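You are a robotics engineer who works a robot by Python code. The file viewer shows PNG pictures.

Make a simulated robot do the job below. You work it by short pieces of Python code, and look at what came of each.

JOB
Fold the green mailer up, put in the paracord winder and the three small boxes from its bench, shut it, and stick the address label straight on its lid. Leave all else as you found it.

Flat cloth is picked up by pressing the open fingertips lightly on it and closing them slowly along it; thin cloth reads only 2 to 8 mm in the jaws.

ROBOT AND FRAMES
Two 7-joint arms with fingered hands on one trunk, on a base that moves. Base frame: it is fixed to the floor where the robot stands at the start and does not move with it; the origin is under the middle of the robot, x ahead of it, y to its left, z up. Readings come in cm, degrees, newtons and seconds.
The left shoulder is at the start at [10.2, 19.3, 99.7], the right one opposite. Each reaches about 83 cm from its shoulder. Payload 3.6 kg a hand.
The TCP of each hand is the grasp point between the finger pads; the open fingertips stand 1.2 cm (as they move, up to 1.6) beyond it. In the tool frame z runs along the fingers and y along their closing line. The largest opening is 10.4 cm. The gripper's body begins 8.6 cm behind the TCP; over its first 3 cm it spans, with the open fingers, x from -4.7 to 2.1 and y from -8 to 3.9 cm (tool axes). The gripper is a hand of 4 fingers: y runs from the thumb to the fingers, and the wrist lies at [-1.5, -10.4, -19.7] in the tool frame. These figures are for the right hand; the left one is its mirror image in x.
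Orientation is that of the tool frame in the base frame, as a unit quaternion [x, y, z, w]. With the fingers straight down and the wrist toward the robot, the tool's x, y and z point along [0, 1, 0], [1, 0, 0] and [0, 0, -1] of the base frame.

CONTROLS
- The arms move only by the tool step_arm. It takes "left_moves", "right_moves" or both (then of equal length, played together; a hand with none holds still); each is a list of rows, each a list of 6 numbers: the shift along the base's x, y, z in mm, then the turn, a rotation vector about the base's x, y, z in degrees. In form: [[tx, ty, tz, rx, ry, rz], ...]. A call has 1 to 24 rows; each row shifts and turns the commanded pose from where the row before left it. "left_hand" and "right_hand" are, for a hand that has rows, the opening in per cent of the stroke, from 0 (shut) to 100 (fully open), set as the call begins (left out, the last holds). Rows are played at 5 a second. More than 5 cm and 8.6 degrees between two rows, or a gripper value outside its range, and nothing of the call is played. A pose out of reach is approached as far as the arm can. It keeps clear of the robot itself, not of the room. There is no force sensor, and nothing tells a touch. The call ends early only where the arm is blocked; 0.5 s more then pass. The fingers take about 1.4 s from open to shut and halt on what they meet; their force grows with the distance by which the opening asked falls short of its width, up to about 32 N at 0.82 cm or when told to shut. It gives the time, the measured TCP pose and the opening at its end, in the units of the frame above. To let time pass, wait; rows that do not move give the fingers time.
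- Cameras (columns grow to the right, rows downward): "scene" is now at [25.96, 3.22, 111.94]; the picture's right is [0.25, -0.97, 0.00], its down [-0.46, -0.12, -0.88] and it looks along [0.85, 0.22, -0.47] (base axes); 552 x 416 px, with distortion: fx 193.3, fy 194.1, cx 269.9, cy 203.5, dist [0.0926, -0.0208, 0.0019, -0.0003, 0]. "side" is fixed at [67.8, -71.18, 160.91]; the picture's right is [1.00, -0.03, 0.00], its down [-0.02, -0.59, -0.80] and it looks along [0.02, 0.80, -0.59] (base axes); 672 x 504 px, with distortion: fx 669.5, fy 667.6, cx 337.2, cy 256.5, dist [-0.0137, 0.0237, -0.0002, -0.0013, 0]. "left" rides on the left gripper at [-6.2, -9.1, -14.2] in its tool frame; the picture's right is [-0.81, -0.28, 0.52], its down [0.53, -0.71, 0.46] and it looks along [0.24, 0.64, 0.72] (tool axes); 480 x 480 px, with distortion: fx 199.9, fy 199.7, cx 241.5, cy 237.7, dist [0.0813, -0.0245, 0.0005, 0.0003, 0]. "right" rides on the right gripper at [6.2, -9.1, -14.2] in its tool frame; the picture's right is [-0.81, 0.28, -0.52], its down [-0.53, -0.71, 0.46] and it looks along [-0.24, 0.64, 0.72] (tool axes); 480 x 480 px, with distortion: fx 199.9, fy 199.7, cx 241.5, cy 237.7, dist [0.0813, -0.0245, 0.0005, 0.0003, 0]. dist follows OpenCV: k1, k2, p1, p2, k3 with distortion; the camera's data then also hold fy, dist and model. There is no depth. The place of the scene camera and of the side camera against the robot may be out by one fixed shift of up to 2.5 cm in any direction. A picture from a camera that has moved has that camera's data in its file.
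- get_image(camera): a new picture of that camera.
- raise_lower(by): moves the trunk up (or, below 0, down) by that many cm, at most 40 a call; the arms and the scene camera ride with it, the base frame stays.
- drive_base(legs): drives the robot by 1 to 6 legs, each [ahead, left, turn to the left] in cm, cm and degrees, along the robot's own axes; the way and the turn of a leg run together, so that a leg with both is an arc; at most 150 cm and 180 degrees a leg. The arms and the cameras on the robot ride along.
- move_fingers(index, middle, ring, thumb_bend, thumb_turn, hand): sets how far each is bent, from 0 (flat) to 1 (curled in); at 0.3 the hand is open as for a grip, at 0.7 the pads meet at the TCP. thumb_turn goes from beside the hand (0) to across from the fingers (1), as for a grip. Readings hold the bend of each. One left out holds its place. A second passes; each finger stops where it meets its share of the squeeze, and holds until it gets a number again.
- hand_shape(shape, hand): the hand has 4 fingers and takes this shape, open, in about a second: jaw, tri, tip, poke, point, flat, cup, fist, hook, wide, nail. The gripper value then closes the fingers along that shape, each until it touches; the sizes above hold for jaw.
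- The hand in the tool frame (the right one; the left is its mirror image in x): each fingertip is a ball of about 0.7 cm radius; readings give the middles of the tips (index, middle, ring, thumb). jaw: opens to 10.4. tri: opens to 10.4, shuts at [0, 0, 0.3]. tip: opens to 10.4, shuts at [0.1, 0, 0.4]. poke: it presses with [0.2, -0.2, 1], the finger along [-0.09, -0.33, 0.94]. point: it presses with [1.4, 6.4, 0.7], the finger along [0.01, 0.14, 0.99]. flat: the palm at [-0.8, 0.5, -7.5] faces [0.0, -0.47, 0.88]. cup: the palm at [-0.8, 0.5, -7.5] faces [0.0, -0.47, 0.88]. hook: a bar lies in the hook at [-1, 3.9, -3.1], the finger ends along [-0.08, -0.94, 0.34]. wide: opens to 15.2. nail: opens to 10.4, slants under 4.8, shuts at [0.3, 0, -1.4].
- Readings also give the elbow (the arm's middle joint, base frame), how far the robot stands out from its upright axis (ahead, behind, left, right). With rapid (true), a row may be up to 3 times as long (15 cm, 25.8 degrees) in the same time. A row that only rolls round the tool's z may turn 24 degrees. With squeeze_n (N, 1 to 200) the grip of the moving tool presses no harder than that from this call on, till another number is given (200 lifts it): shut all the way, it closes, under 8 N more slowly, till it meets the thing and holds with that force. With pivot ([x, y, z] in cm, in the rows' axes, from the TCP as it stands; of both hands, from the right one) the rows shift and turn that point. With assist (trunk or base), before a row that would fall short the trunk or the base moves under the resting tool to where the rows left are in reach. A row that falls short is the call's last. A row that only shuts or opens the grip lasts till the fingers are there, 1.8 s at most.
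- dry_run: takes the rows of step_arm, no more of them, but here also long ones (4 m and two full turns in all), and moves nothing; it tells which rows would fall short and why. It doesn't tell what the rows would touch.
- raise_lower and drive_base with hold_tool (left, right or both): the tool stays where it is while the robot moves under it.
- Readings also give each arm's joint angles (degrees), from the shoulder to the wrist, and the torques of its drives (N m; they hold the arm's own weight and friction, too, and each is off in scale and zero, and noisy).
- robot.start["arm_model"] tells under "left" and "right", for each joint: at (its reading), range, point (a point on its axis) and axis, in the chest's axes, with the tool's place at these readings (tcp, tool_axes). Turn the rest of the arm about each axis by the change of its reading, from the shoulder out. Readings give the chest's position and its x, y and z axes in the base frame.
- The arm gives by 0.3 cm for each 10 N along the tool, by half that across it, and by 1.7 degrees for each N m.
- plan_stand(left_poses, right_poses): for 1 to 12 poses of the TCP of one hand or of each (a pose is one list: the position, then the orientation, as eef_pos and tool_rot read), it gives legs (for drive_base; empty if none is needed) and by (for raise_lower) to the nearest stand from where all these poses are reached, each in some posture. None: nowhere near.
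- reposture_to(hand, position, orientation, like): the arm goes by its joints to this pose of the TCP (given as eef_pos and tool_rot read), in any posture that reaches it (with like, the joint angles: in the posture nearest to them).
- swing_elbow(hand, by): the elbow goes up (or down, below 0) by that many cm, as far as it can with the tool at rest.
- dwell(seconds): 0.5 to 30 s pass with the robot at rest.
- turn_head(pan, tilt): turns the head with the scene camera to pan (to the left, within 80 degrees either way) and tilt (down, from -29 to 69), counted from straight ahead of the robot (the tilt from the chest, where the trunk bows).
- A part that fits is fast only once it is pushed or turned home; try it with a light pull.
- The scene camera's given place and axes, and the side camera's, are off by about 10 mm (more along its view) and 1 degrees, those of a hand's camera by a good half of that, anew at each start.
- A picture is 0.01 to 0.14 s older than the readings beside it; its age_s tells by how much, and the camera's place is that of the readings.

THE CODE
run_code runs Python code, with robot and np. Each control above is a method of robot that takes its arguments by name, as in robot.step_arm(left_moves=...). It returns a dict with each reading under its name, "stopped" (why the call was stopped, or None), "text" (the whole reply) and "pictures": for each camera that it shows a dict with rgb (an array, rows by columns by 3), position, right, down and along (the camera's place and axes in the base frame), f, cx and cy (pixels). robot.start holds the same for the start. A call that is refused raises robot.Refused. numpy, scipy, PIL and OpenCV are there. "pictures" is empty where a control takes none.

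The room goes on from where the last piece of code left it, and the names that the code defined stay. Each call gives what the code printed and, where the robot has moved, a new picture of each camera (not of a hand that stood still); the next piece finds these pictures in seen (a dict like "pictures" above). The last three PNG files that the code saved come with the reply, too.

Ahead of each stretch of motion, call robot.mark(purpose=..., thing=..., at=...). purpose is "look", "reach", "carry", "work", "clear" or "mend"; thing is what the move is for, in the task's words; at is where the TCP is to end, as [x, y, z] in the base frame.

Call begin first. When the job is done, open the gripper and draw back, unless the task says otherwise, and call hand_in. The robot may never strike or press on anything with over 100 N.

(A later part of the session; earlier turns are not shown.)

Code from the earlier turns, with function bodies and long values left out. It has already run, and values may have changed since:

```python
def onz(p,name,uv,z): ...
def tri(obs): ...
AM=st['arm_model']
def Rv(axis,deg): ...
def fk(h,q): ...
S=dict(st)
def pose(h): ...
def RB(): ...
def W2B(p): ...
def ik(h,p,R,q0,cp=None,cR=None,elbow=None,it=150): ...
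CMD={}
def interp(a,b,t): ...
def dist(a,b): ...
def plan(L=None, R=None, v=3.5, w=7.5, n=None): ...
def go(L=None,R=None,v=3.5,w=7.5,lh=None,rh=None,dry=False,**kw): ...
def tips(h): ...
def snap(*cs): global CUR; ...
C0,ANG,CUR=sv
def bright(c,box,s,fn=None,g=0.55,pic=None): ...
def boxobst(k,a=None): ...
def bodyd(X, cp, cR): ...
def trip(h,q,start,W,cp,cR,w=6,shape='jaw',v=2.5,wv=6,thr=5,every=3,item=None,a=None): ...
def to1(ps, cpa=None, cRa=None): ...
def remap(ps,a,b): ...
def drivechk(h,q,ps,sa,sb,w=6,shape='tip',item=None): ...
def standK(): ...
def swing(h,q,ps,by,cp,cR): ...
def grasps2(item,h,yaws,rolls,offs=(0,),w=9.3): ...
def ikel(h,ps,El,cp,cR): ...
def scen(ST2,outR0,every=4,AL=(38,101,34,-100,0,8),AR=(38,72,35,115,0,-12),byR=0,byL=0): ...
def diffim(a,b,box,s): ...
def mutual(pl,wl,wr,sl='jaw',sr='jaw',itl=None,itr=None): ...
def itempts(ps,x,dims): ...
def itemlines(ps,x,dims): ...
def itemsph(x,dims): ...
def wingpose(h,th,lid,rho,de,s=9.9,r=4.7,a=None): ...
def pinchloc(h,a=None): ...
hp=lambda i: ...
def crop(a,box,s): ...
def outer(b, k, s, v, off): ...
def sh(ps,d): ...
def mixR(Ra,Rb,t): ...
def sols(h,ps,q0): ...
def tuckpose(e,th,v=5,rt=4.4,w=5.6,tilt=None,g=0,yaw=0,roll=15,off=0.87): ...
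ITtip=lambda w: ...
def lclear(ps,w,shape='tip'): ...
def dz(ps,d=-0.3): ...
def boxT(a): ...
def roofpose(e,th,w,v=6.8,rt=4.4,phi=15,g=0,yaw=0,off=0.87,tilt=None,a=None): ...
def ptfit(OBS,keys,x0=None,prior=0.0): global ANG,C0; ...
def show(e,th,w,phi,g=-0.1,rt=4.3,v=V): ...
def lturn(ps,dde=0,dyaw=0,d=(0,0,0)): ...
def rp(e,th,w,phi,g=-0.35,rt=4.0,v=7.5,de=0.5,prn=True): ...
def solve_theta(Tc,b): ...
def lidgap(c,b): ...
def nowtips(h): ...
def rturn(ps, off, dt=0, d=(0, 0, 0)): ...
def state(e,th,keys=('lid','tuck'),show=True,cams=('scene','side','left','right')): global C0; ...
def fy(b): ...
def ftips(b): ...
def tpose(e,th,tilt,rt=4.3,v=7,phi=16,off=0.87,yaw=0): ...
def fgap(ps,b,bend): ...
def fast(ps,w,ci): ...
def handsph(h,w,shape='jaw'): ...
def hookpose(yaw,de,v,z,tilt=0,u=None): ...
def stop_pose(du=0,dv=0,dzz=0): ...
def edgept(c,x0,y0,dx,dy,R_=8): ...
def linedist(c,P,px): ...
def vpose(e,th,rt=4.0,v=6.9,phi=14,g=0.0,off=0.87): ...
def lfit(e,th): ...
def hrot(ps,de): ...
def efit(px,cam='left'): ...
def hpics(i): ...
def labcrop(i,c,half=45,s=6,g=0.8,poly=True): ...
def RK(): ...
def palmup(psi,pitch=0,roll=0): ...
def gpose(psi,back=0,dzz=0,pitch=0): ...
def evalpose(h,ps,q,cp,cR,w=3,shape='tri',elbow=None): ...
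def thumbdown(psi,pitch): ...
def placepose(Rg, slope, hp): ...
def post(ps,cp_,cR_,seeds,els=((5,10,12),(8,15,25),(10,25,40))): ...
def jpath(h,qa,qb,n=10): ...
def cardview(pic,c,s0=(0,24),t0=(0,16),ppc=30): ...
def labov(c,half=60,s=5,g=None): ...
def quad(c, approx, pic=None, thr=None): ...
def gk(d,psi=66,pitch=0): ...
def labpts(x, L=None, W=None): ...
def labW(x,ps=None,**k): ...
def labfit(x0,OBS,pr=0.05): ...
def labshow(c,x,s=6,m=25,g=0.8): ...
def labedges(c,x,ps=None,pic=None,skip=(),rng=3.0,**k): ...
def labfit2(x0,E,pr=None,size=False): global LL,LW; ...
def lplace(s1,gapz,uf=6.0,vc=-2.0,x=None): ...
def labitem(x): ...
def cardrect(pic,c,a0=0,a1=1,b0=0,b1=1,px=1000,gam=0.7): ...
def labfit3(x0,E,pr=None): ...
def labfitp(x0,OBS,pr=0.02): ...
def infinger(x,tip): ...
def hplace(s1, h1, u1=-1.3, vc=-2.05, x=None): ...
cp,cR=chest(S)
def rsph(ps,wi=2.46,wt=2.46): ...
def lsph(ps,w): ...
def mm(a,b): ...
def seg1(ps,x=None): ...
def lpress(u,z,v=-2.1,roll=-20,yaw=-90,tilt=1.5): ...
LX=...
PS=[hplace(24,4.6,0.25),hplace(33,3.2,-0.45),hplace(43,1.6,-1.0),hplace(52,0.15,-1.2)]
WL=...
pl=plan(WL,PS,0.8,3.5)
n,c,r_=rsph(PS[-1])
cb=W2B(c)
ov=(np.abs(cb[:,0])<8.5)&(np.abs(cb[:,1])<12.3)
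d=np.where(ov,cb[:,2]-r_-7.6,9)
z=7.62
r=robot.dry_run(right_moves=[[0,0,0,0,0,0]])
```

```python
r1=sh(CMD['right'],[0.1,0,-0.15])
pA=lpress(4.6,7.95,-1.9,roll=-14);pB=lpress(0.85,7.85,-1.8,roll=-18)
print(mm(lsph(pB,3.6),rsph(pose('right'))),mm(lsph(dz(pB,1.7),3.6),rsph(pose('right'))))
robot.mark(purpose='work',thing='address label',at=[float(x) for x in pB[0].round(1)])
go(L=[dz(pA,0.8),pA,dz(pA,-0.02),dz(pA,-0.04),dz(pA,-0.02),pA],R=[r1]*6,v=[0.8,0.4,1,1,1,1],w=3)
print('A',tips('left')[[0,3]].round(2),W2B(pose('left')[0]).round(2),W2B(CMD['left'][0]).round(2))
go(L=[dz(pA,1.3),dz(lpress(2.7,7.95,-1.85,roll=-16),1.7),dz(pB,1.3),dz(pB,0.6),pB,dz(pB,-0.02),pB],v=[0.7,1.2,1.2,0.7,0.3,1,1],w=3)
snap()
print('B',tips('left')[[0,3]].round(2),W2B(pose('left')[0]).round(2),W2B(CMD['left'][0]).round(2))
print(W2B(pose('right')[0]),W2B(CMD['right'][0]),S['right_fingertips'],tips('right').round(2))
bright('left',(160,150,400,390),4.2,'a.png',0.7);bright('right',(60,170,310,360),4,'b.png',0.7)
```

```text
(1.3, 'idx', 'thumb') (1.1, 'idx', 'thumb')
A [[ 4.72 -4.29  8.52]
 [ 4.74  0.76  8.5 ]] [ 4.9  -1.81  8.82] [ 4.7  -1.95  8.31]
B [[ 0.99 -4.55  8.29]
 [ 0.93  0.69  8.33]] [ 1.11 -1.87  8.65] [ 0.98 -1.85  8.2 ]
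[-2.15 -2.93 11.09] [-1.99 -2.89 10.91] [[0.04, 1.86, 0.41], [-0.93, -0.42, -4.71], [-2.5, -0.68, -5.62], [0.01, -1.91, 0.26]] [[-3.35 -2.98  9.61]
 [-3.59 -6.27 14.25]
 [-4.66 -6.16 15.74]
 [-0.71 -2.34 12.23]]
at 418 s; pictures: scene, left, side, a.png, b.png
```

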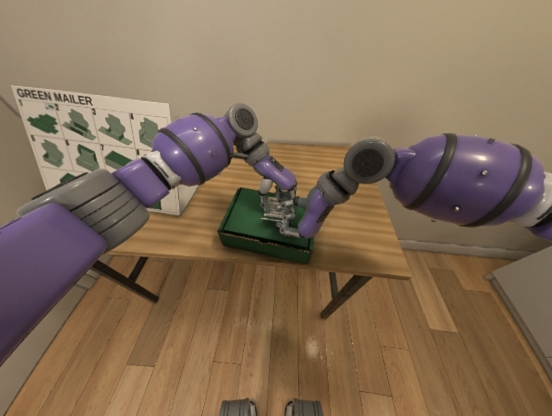

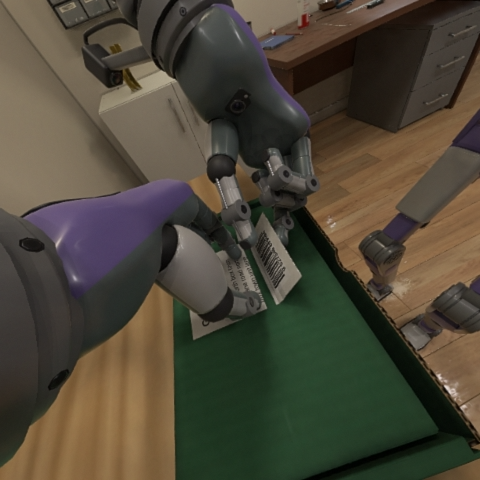

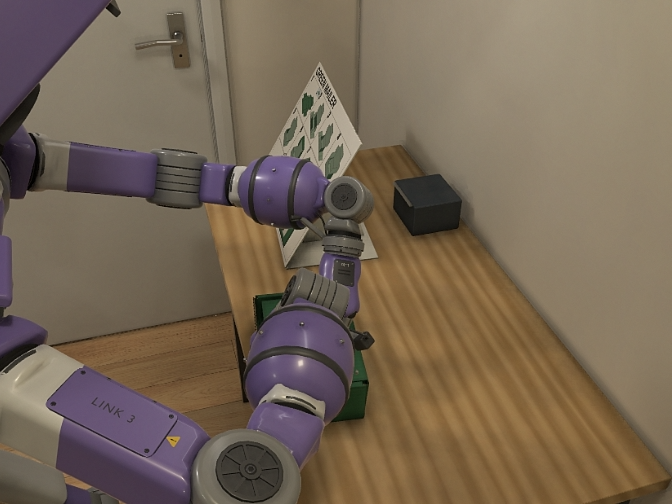

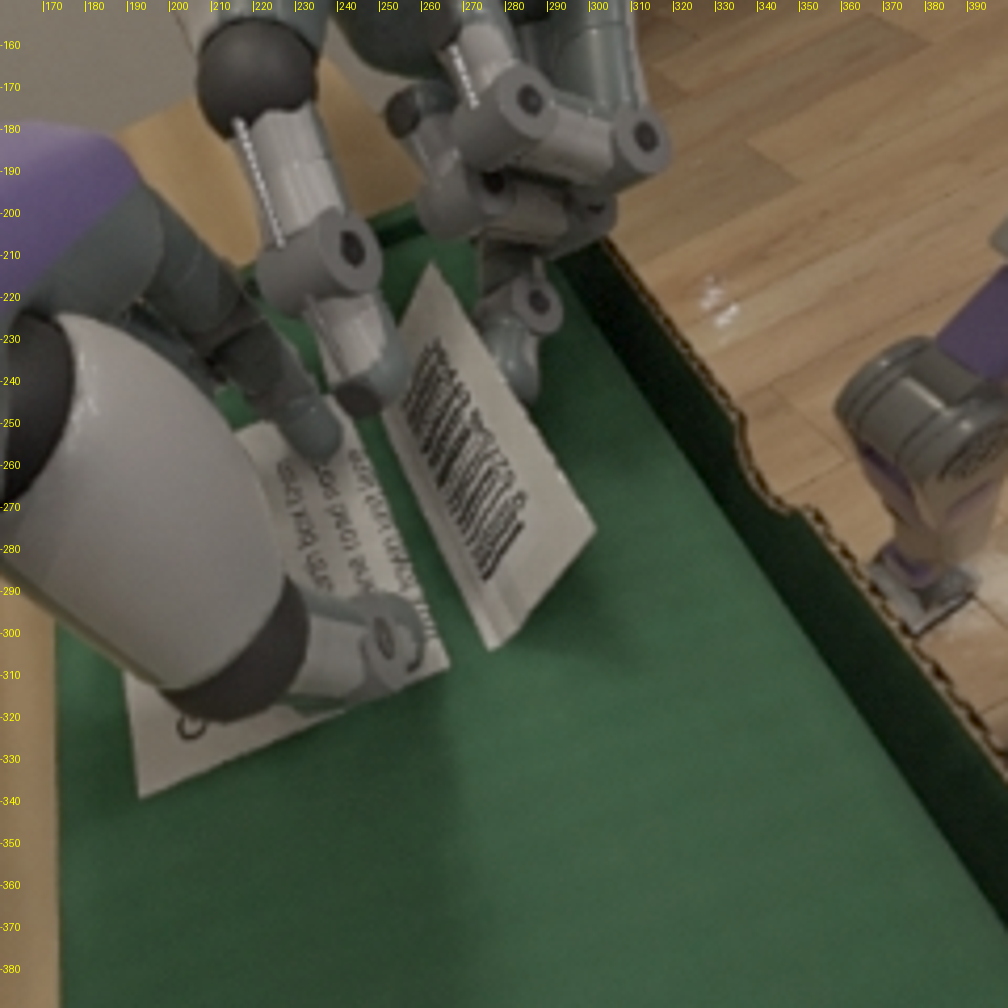

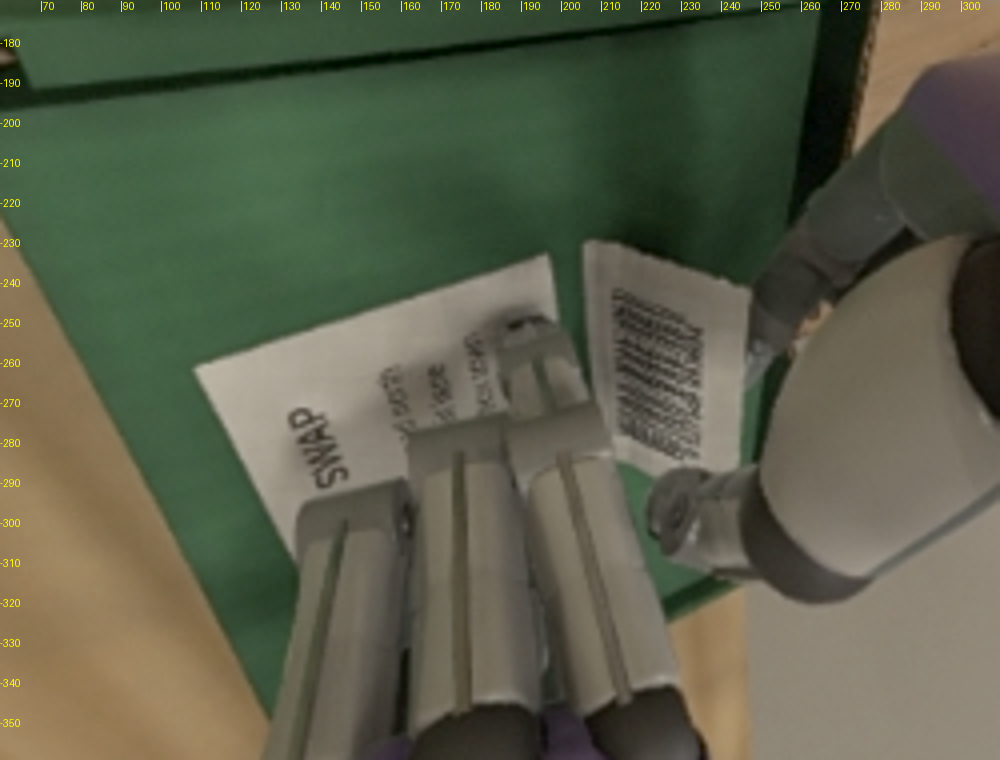

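```python
for nm,a_,b_ in (('near R',(262.5,211.5),(247.5,241)),):
    X,e=tri([(CUR['left'],'left',a_),(CUR['right'],'right',b_)]);print(nm,W2B(X).round(2),e)
z=7.62
print('R',W2B(onz(CUR['right'],'right',np.array([[108,261],[196.5,232.5],[206,229.5],[214,284.5]]),79.95+z)).round(2).tolist())
print('L',W2B(onz(CUR['left'],'left',np.array([[192.7,339.3],[266.7,307.7],[276.5,304.3],[251,249]]),79.95+z)).round(2).tolist())
x0=LX.copy();x0[6]=-60
LY=labfitp(x0,[('right',0,0,(247.5,241)),('left',0,0,(262.5,211.5)),('left',0,1,(301.7,275)),('right',3,0,(108,261)),('left',3,1,(192.7,339.3)),('right',1,0,(204,230))])
print(W2B(labW(LY).reshape(-1,3)).round(2),infinger(LY,S['right_fingertips'][0]))
bright('left',(235,195,315,315),8,'a.png',0.7);bright('right',(185,215,275,305),10,'b.png',0.7);bright('scene',(245,180,325,250),12,'c.png',0.7)
```

```text
near R [-3.08 -5.94 10.28] [0.4, 0.5]
R [[6.56, -5.63, 7.62], [0.25, -6.1, 7.62], [-0.59, -6.16, 7.62], [-1.31, 1.38, 7.62]]
L [[6.18, 1.99, 7.62], [-0.19, 1.78, 7.62], [-1.02, 1.8, 7.62], [-0.73, -4.22, 7.62]]
[  1.48   1.82  -2.35   9.33   2.88  10.21 -62.54  25.33] [-1.  -0.9 -0.3 -0.4  0.1  0.3 -0.1 -0.   0.  -0.1  1.6  0.7]
[[-3.04 -6.02 10.24]
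 [-3.4   1.49 10.25]
 [-0.63 -5.9   7.44]
 [-0.99  1.6   7.45]
 [ 2.96 -5.73  8.29]
 [ 2.6   1.78  8.3 ]
 [ 6.57 -5.56  7.52]
 [ 6.21  1.95  7.53]] [ 0.37  3.05 -0.54]
at 418 s; pictures: a.png, b.png, c.png
```

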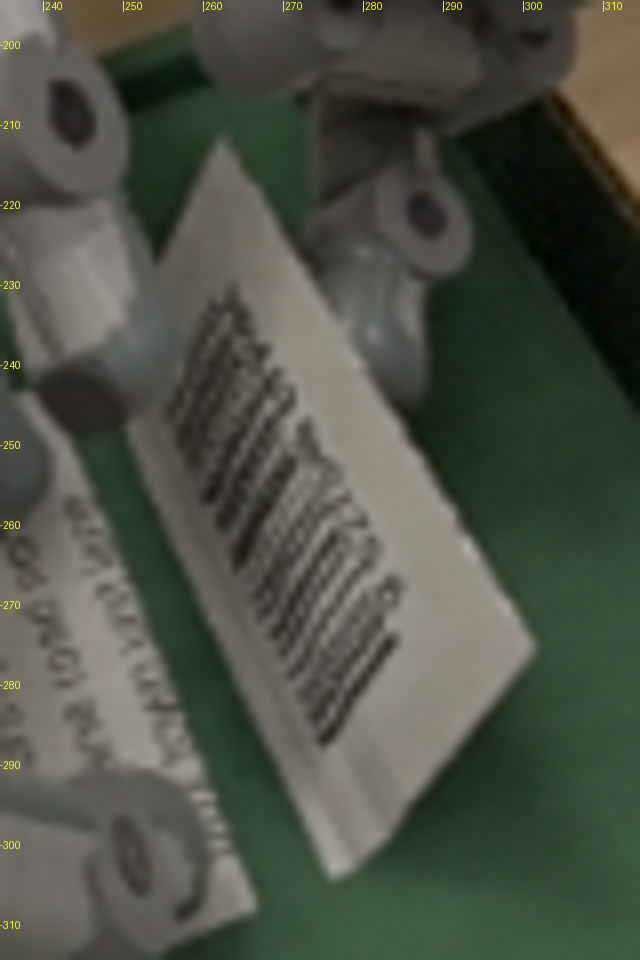

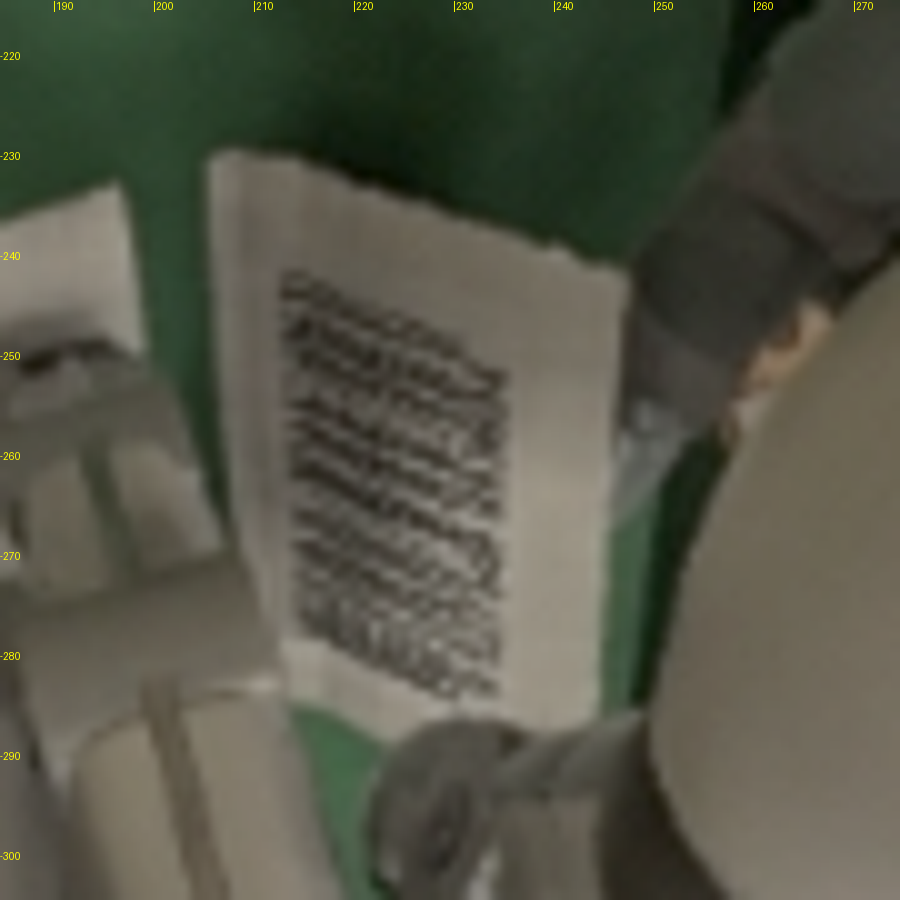

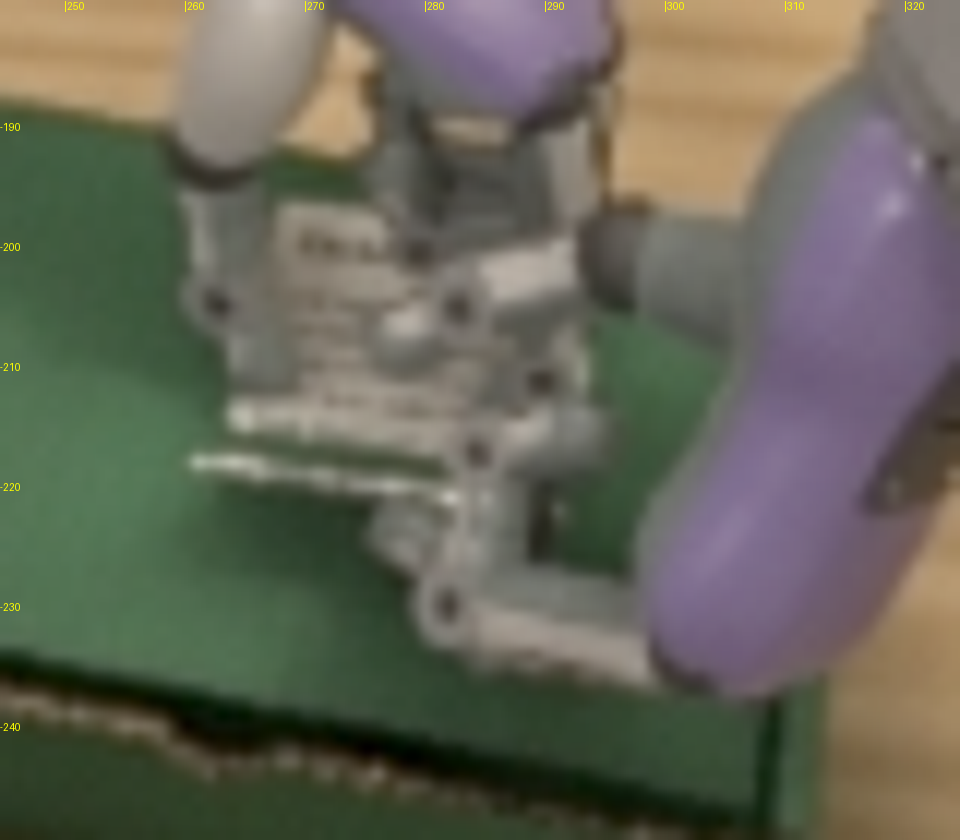

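```python
ps=CMD['right']
WR=[sh(ps,[-1.0,0,0.1]),sh(ps,[-2.3,-0.3,0.5])]
robot.mark(purpose='clear',thing='address label',at=[float(x) for x in WR[-1][0].round(1)])
go(R=WR,v=0.4,w=3)
snap()
print('B',tips('left')[[0,3]].round(2))
print(W2B(pose('right')[0]),W2B(CMD['right'][0]),S['right_fingertips'],tips('right').round(2))
bright('left',(160,150,400,390),4.2,'a.png',0.7);bright('right',(60,170,310,360),4,'b.png',0.7)
```

```text
B [[ 0.88 -4.36  8.33]
 [ 0.93  0.94  8.33]]
[-4.59 -3.24 11.56] [-4.29 -3.19 11.41] [[0.04, 1.86, 0.41], [-0.93, -0.42, -4.71], [-2.5, -0.68, -5.62], [0.01, -1.91, 0.26]] [[-5.79 -3.28 10.08]
 [-6.05 -6.58 14.71]
 [-7.11 -6.47 16.2 ]
 [-3.16 -2.65 12.71]]
at 420 s; pictures: scene, right, side, a.png, b.png
```

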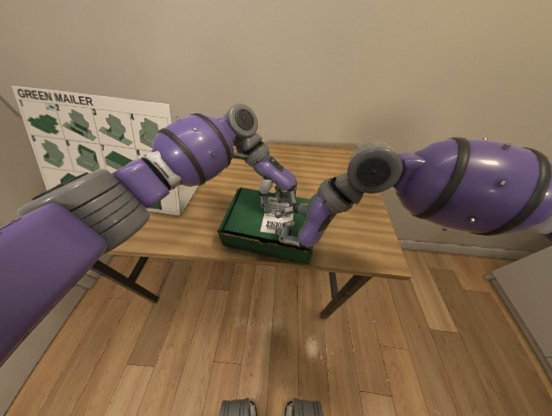

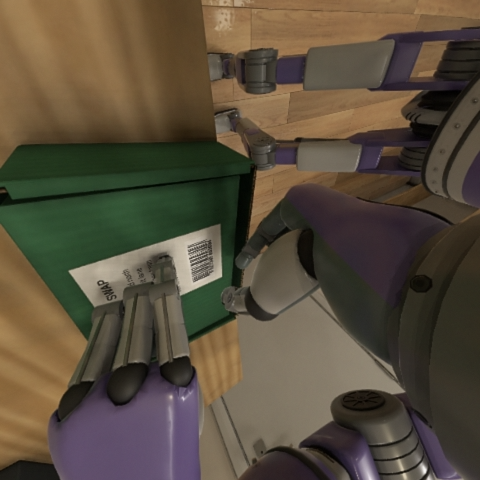

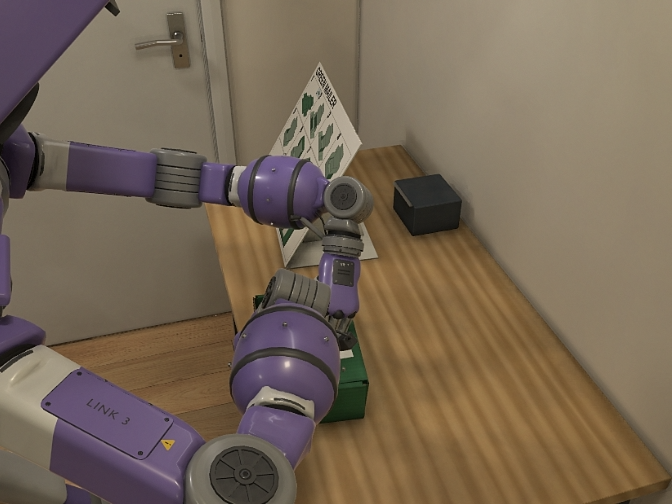

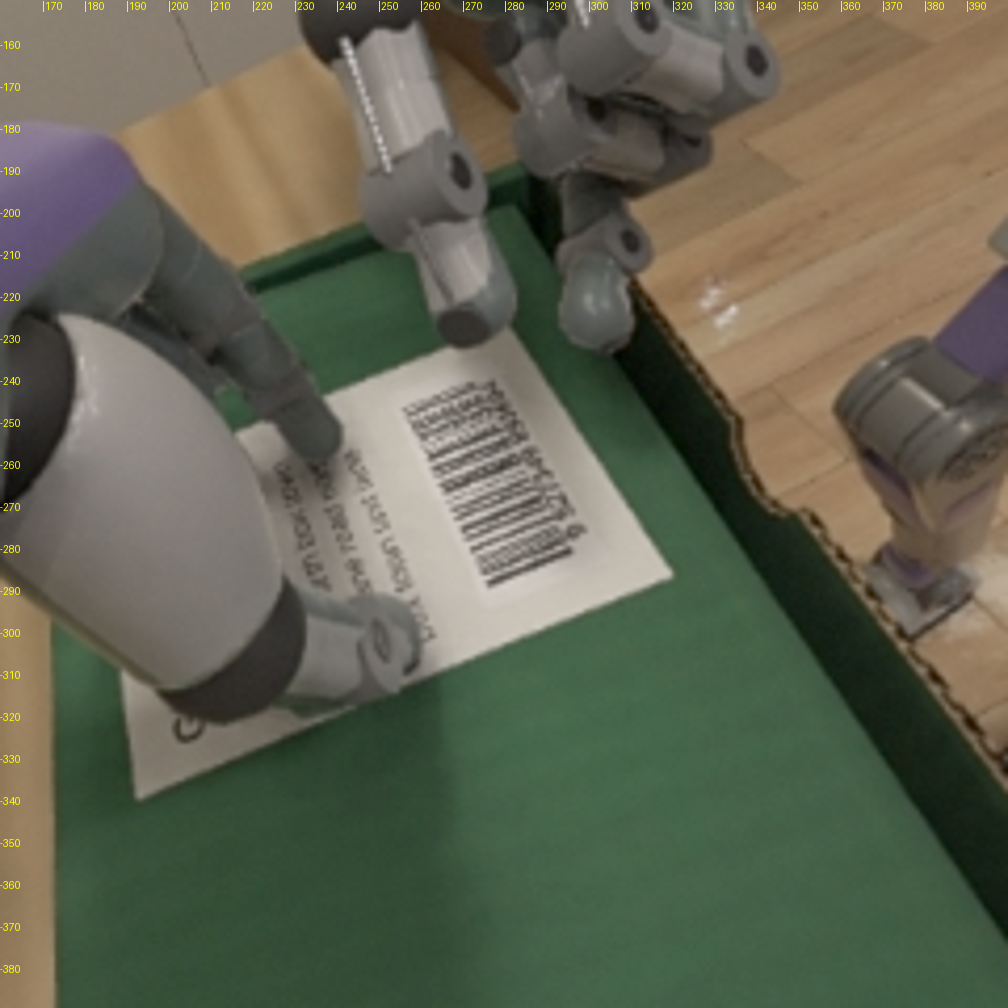

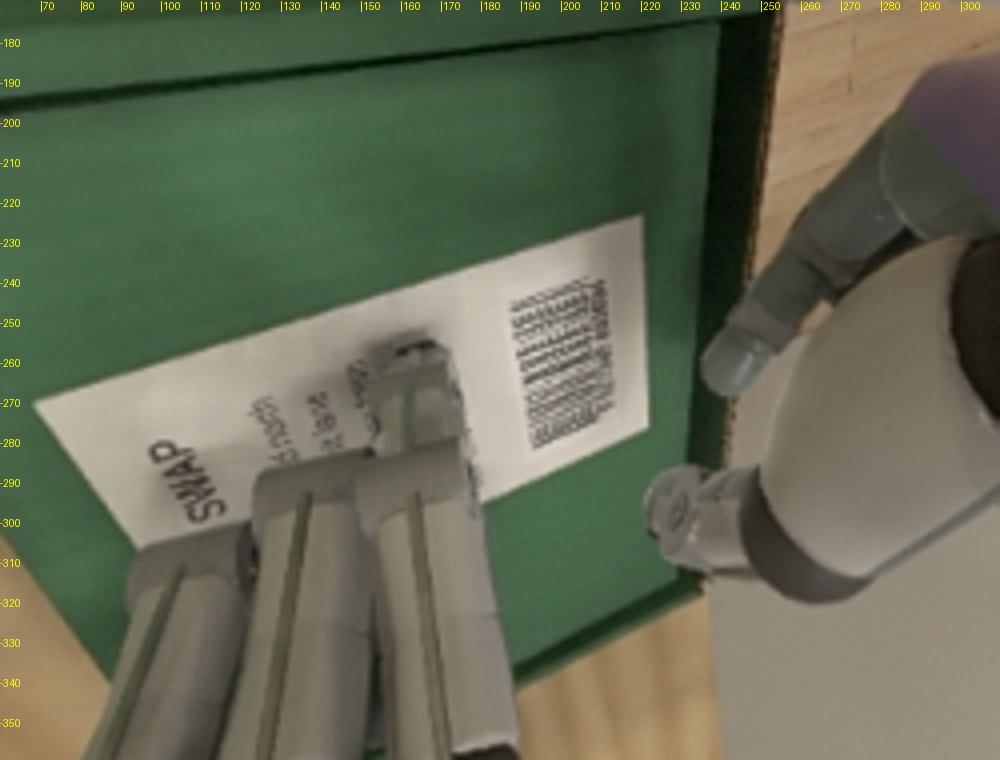

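```python
def lidz(u): return 7.62-(7.9-u)*0.02
def onlid(c,uv):
    X=W2B(onz(CUR[c],c,np.array(uv,float),79.95+7.55))
    for it in range(2): X=np.array([W2B(onz(CUR[c],c,np.array([p],float),79.95+lidz(x[0])))[0] for p,x in zip(uv,X)])
    return X[:,:2].round(2)
print('R lab',onlid('right',[[68,270],[220,222.7],[222,276],[94,306]]).tolist())
print('R lid',onlid('right',[[60,303],[87,339],[239.5,175],[231,285],[62,197.3]]).tolist())
print('L lab',onlid('left',[[191.8,339.7],[320,286.3],[281.5,228],[217,251.5],[188.5,309]]).tolist())
print('L lid',onlid('left',[[172.5,388],[171.8,297],[399,375],[308,234],[281.5,198.3],[221,219.5]]).tolist())
ps=CMD['right'];q0=np.array(S['right_joint angles'])
for endd,rot in (([-1,-16,12],-0),([0,-18,12],0),([2,-20,12],0)):
    WR=[sh(ps,[-0.8,-3,3]),sh(ps,endd)]
    print(endd);trip('right',q0,ps,WR,cp,cR,w=2.46,shape='tip',every=4,thr=4)
```

```text
R lab [[6.49, -5.58], [-4.72, -6.22], [-5.12, 1.29], [6.28, -1.42]]
R lid [[7.79, -2.92], [7.76, 2.15], [-6.5, -10.51], [-6.48, 3.67], [5.05, -10.56]]
L lab [[6.15, 2.07], [-4.91, 1.64], [-4.58, -5.44], [2.62, -5.49], [6.23, -0.49]]
L lid [[7.8, 4.64], [7.73, -2.23], [-6.17, 7.93], [-6.54, -3.57], [-6.32, -9.68], [1.26, -9.92]]
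[-1, -16, 12]
0 [ 4. 31. 13.] [  93   51  -80  117   97  -61 -155]  el [-8. -9. 32.] box/idx:3.4
4 [ 2. 24. 18.] [  97   65  -74  124  108  -67 -161]  el [-13. -14.  35.] 
8 [ 1. 17. 23.] [ 100   78  -69  124  120  -76 -170]  el [-19. -17.  38.] 
worst {'box': (3.4, 'idx', 0)}
[0, -18, 12]
0 [ 4. 31. 13.] [  93   51  -80  117   97  -61 -155]  el [-8. -9. 32.] box/idx:3.4
4 [ 3. 24. 18.] [  96   64  -75  123  108  -67 -162]  el [-13. -14.  35.] 
8 [ 2. 16. 22.] [  91   76  -61  122  118  -77 -171]  el [-18. -17.  37.] 
9 [ 2. 15. 23.] [  75   75  -40  121  118  -84 -171]  el [-19. -17.  35.] 
worst {'box': (3.4, 'idx', 0)}
[2, -20, 12]
0 [ 4. 31. 13.] [  93   51  -80  117   97  -61 -155]  el [-8. -9. 32.] box/idx:3.4
4 [ 3. 23. 18.] [  96   65  -74  121  109  -68 -164]  el [-13. -14.  35.] 
8 [ 4. 15. 22.] [  68   70  -32  117  113  -89 -171]  el [-18. -16.  32.] 
9 [ 4. 12. 23.] [  60   66  -18  116  112  -97 -171]  el [-19. -16.  30.] 
worst {'box': (3.4, 'idx', 0)}
at 420 s; pictures: none, as the robot has not moved
```

```python
ps=CMD['right'];ql0=np.array(S['left_joint angles']);pl0=CMD['left']
def rr(ps,d,ax,a): return (sh(ps,d)[0],Rv(RB()@np.array(ax,float),a)@ps[1])
WR=[rr(ps,[-0.5,-6,4],[0,1,0],-5),rr(ps,[1,-14,9],[0,1,0],-14),rr(ps,[3,-22,12],[0,1,0],-22)]
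q=trip('right',q0,ps,WR,cp,cR,w=2.46,shape='tip',every=3,thr=6)
pC=lpress(-2.95,7.8,-2.2,roll=-6)
WL=[dz(pl0,1.2),dz(lpress(-1.5,7.8,-2.1,roll=-11),2.0),dz(pC,1.2)]
pl=plan(WL,WR,2.5,5);print(mutual(pl,3.6,2.46,'tip','tip'),len(pl['left']))
trip('left',ql0,pl0,WL+[pC],cp,cR,w=3.6,shape='tip',every=3,thr=4)
go(L=WL,R=WR,v=2.5,w=5,dry=True)
```

```text
0 [ 4. 30. 13.] [  93   52  -80  118   96  -61 -155]  el [-9. -9. 32.] box/idxtip:3.2
3 [ 3. 25. 17.] [  95   65  -76  127   99  -62 -160]  el [-13. -14.  35.] 
6 [ 4. 18. 20.] [  98   77  -73  130  104  -64 -170]  el [-19. -17.  37.] 
8 [ 4. 14. 22.] [  44   50    2  130   90 -103 -171] e0.5 el [-20. -12.  22.] 
9 [ 4. 12. 23.] [  44   49    7  130   90 -107 -171] e1.4 el [-20. -11.  21.] 
10 [ 5. 10. 23.] [  44   48   11  130   90 -111 -171] e2.4 el [-20. -11.  21.] 
worst {'box': (3.2, 'idxtip', 0)}
(3.2, 0, 'idx', 'thumb') 11
0 [10. 33.  9.] [ 90  14 -64  61 100 -88 -55]  el [-6. 58. 27.] box/thtip:1.0
3 [ 6. 33.  9.] [ 84  26 -63  89  93 -78 -47]  el [-10.  63.  25.] box/thtip:1.0
4 [ 6. 33.  8.] [ 83  26 -64  88  92 -77 -48]  el [-10.  63.  25.] box/thtip:-0.2
worst {'box': (-0.2, 'thtip', 4)}
dry 11 right hand would fall short: row 10, 11 (row 10: joint 6, 7 at its end (1 is at the shoulder); short by 2.3 cm and 3.0 degrees; another posture of the arm reaches the last pose; with assist the robot looks for a place from which the rows are in reach)
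left fingertips at the last pose, as now bent (base frame): [[62.3, 2.3, 89.0], [63.2, 5.6, 93.9], [64.9, 6.1, 94.5], [61.6, 7.5, 88.9]]
right fingertips at the last pose, as now bent (base frame): [[65.9, -17.9, 101.7], [64.4, -21.5, 105.8], [62.9, -21.6, 106.8], [67.3, -17.1, 105.0]]
at 420 s; pictures: scene, side
```

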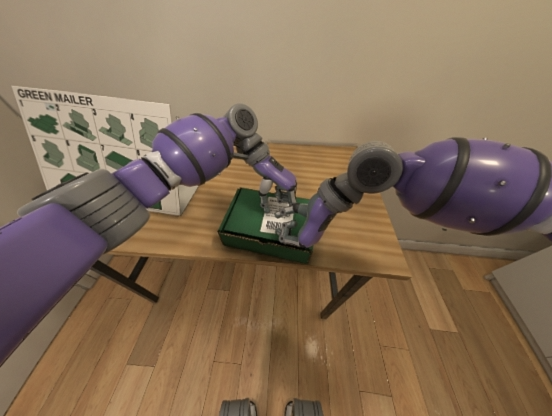

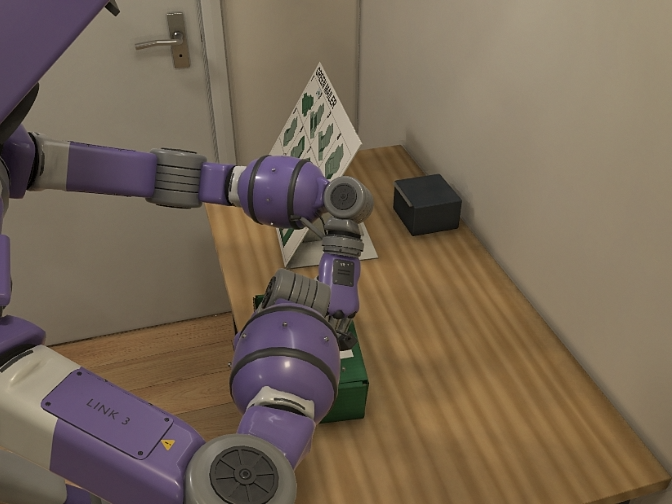

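```python
def fkW(h,q):
    p,R,_,_=fk(h,q);return (cp+cR@p,cR@R)
p0=fkW('right',q0);off=ps[0]-p0[0]
for qe in ([88,72,-80,118,85,-50,-130],[92,75,-82,116,85,-50,-125],[90,76,-78,118,90,-48,-135]):
    qe=np.array(qe,float);W_=[fkW('right',q0+(qe-q0)*t) for t in (0.33,0.66,1)]
    print([W2B(w[0]).round(1).tolist() for w in W_],dist(ps,W_[-1]))
    trip('right',q0,ps,W_,cp,cR,w=10,shape='tip',every=4,thr=8)
```

```text
[[-0.9, -8.8, 10.2], [2.0, -14.9, 9.4], [4.0, -21.6, 9.0]] (np.float64(20.32865175965962), np.float64(41.92630452672596))
0 [ 5. 30. 11.] [  92   50  -81  115   94  -59 -152]  el [-9. -9. 31.] box/idx:-0.5
4 [ 8. 22. 10.] [  90   61  -81  117   90  -54 -141]  el [-13. -13.  32.] box/idxtip:-0.0
8 [10. 13.  9.] [  88   72  -80  118   85  -50 -130]  el [-17. -16.  34.] box/idxtip:7.6
worst {'box': (-0.9, 'idxtip', 1)}
[[0.3, -9.8, 10.4], [3.9, -17.3, 9.9], [6.4, -25.5, 10.1]] (np.float64(24.71624577034666), np.float64(50.65992863266663))
0 [ 5. 31. 11.] [  92   50  -81  115   95  -59 -152]  el [-8. -9. 31.] box/idxtip:-0.4
4 [ 9. 23. 10.] [  91   59  -80  116   91  -56 -143]  el [-12. -12.  32.] box/idxtip:-0.7
8 [11. 15. 10.] [  91   68  -80  116   87  -53 -133]  el [-15. -15.  34.] box/idxtip:5.6
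11 [12.  9. 10.] [  90   75  -80  116   85  -51 -125]  el [-18. -17.  35.] 
worst {'box': (-0.9, 'idx', 3)}
[[-0.1, -9.1, 11.3], [3.3, -15.8, 11.6], [5.8, -23.1, 12.5]] (np.float64(22.317245779591882), np.float64(42.4762083562309))
0 [ 6. 30. 11.] [  92   51  -80  115   95  -59 -153]  el [-9. -9. 31.] box/idxtip:-0.3
4 [ 9. 21. 12.] [  91   63  -79  117   92  -54 -144]  el [-13. -14.  33.] box/idxtip:0.5
8 [11. 13. 12.] [  90   74  -78  118   90  -49 -137]  el [-18. -16.  35.] box/idxtip:7.3
9 [12. 11. 13.] [  90   76  -78  118   90  -48 -135]  el [-19. -17.  35.] 
worst {'box': (-0.8, 'idxtip', 3)}
at 420 s; pictures: none, as the robot has not moved
```

```python
rg=np.array(AM['right']['range']);res=[]
for d in ([2,-16,9],[4,-17,10],[0,-17,8]):
  for a in (-30,-15,0):
    for b in (-20,0,20):
      for c in (-20,0,20):
        R_=Rv(RB()@np.array([0,0,1.]),c)@Rv(RB()@np.array([1.,0,0]),b)@Rv(RB()@np.array([0,1.,0]),a)@ps[1];p_=sh(ps,d)[0];q=q0
        for t in (0.5,1): x=interp(ps,(p_,R_),t);q,e,El,Wr=ik('right',x[0],x[1],q,cp,cR,it=40)
        m=np.minimum(q-rg[:,0],rg[:,1]-q).min();res.append((round(m-0.1*dist(ps,(p_,R_))[1]-20*e,1),d,a,b,c,q.round().tolist()))
res.sort(reverse=True)
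for x in res[:6]: print(x)
_,d,a,b,c,_=res[0]
RE=(sh(ps,d)[0],Rv(RB()@np.array([0,0,1.]),c)@Rv(RB()@np.array([1.,0,0]),b)@Rv(RB()@np.array([0,1.,0]),a)@ps[1])
WR=[(sh(ps,[-0.3,-3,2.5])[0],mixR(ps[1],RE[1],0.15)),(sh(ps,[0.8,-9,6.5])[0],mixR(ps[1],RE[1],0.55)),RE]
trip('right',q0,ps,WR,cp,cR,w=2.46,shape='tip',every=3,thr=8)
pl=plan(WL,WR,2.2,5);print(mutual(pl,3.6,2.46,'tip','tip'),len(pl['left']))
go(L=WL,R=WR,v=2.2,w=5,dry=True)
```

```text
(np.float64(22.9), [4, -17, 10], 0, -20, -20, [109.0, 65.0, -75.0, 118.0, 106.0, -86.0, -138.0])
(np.float64(18.2), [2, -16, 9], 0, -20, -20, [108.0, 66.0, -76.0, 123.0, 105.0, -84.0, -135.0])
(np.float64(15.2), [4, -17, 10], 0, 0, -20, [99.0, 79.0, -71.0, 123.0, 111.0, -65.0, -155.0])
(np.float64(14.2), [0, -17, 8], 0, -20, 0, [106.0, 67.0, -76.0, 122.0, 107.0, -89.0, -156.0])
(np.float64(13.9), [2, -16, 9], 0, 0, -20, [97.0, 80.0, -73.0, 128.0, 109.0, -62.0, -151.0])
(np.float64(13.6), [2, -16, 9], 0, -20, 0, [108.0, 63.0, -76.0, 117.0, 108.0, -91.0, -156.0])
0 [ 4. 31. 13.] [  94   50  -80  117   96  -62 -152]  el [-8. -8. 32.] box/idxtip:3.2
3 [ 4. 25. 17.] [ 100   57  -78  122  100  -70 -143]  el [-10. -11.  35.] box/idxtip:6.8
6 [ 5. 19. 20.] [ 106   63  -76  121  104  -80 -139]  el [-12. -13.  37.] 
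8 [ 6. 15. 21.] [ 109   65  -75  118  106  -86 -138]  el [-13. -14.  38.] 
worst {'box': (3.2, 'idxtip', 0)}
(2.9, 2, 'idx', 'thtip') 11
dry 11 every row is in reach
left fingertips at the last pose, as now bent (base frame): [[62.3, 2.3, 89.0], [63.2, 5.6, 93.9], [64.9, 6.1, 94.5], [61.6, 7.4, 88.9]]
right fingertips at the last pose, as now bent (base frame): [[65.5, -13.0, 100.1], [64.9, -14.5, 105.5], [64.1, -13.6, 106.9], [68.4, -12.1, 102.3]]
at 420 s; pictures: scene, side
```

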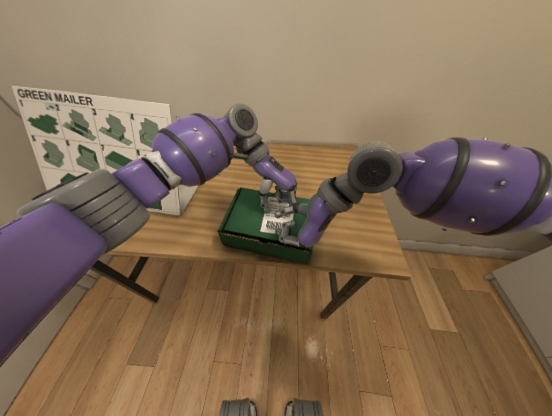

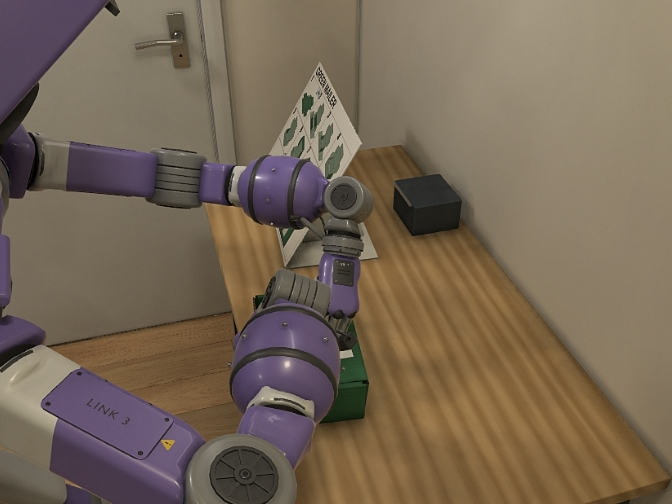

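```python
robot.mark(purpose='work',thing='address label',at=[float(x) for x in pC[0].round(1)])
go(L=WL[:2],R=WR[:2],v=2.0,w=5)
go(L=[dz(pC,1.0),dz(pC,0.4),pC,dz(pC,-0.02),dz(pC,-0.04),pC],R=[interp(WR[1],RE,0.55),interp(WR[1],RE,0.85),RE,RE,RE,RE],v=[2.5,1.5,0.8,1,1,1],w=5,rh=100)
snap()
print('C',tips('left')[[0,3]].round(2),W2B(pose('left')[0]).round(2),W2B(CMD['left'][0]).round(2),S['right_width'],S['right_joint angles'])
bright('left',(100,150,400,420),3.3,'a.png',0.7);bright('side',(235,270,385,435),6,'b.png',0.7)
```

```text
C [[-2.85 -4.78  8.25]
 [-2.87  0.47  8.31]] [-2.82 -2.1   8.62] [-2.9  -2.25  8.17] 9.13 [108.1, 65.8, -74.2, 118.4, 106.6, -86.4, -138.9]
at 424 s; pictures: scene, right, left, side, a.png, b.png
```

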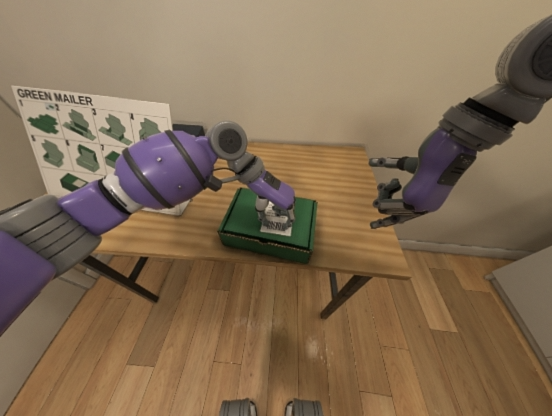

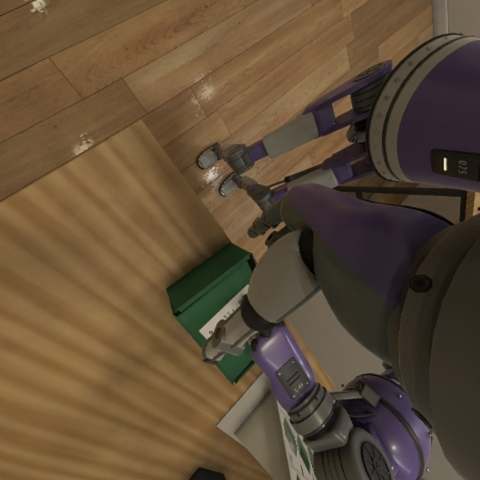

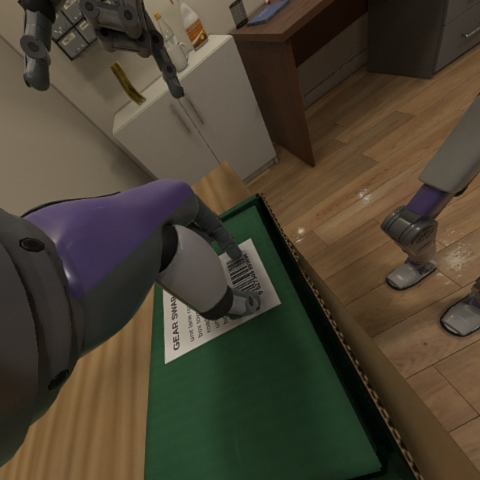

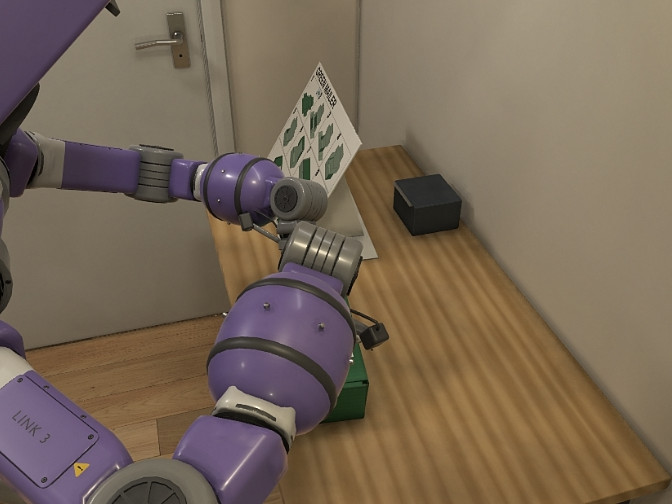

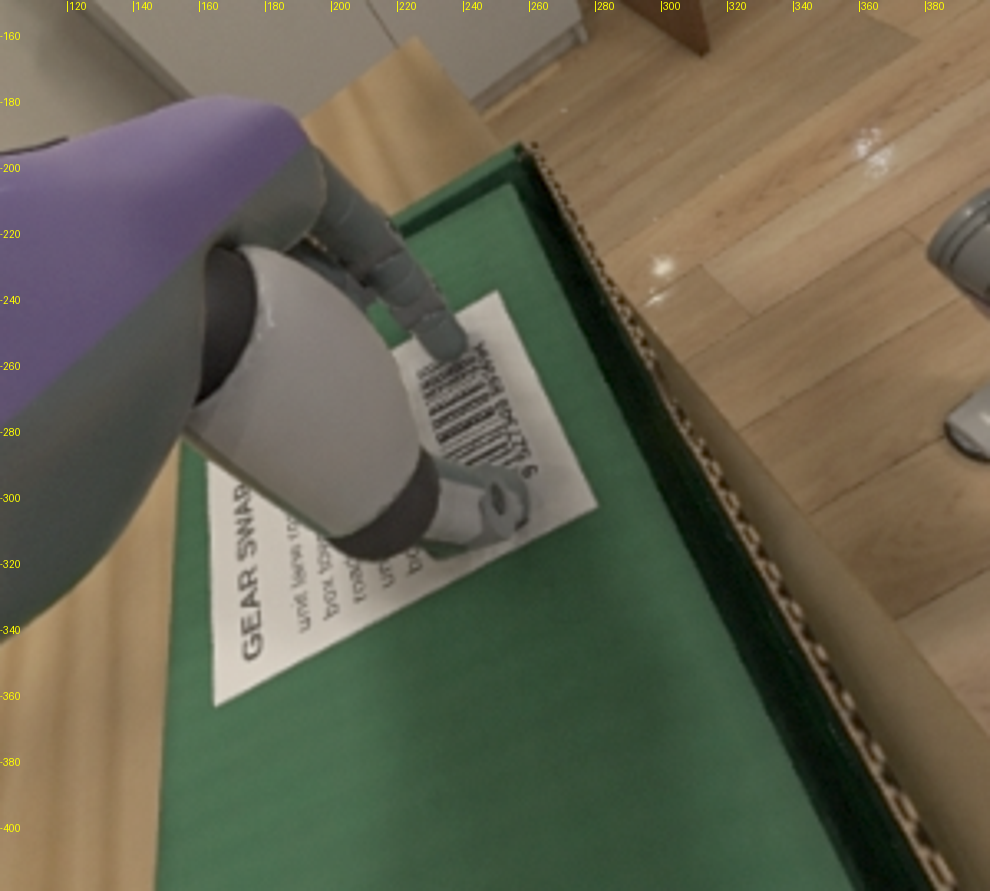

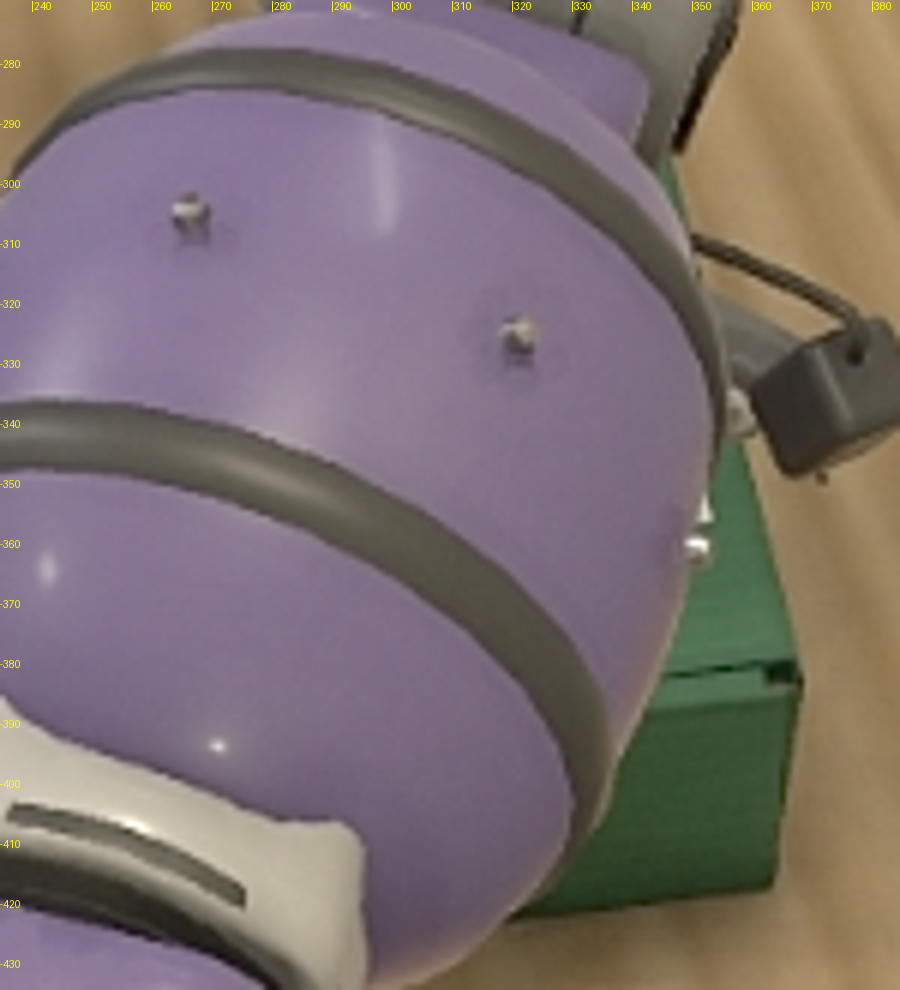

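```python
p1=lpress(4.5,7.9,-1.95,roll=-6);p2=lpress(0.75,7.82,-2.1,roll=-6);p3=lpress(-3.0,7.76,-2.25,roll=-6)
robot.mark(purpose='work',thing='address label',at=[float(x) for x in p3[0].round(1)])
go(L=[dz(pC,1.5)],v=0.9,w=3)
def dab(p): return [dz(p,1.1),dz(p,0.45),p,dz(p,-0.02),dz(p,-0.04),dz(p,-0.02)]
go(L=[dz(p2,2.2)]+dab(p1),v=[1.4,1.4,0.7,0.3,1,1,1],w=3,lh=9)
print(S['left_width'],tips('left')[[0,3]].round(2),(W2B(pose('left')[0])-W2B(CMD['left'][0])).round(2))
go(L=[dz(p1,1.1),dz(interp(p1,p2,0.5),1.6)]+dab(p2),v=[0.7,1.3,1.3,0.7,0.3,1,1,1],w=3)
print(tips('left')[[0,3]].round(2),(W2B(pose('left')[0])-W2B(CMD['left'][0])).round(2))
go(L=[dz(p2,1.1),dz(interp(p2,p3,0.5),1.6)]+dab(p3),v=[0.7,1.3,1.3,0.7,0.3,1,1,1],w=3)
print(tips('left')[[0,3]].round(2),(W2B(pose('left')[0])-W2B(CMD['left'][0])).round(2))
snap()
bright('left',(100,150,400,420),3.3,'a.png',0.7)
```

```text
1.09 [[ 4.45 -3.07  8.3 ]
 [ 4.64 -0.59  8.41]] [0.07 0.07 0.44]
[[ 0.73 -3.16  8.27]
 [ 0.84 -0.79  8.34]] [0.11 0.14 0.49]
[[-2.99 -3.35  8.01]
 [-2.83 -1.05  8.12]] [0.13 0.1  0.29]
at 432 s; pictures: scene, left, side, a.png
```

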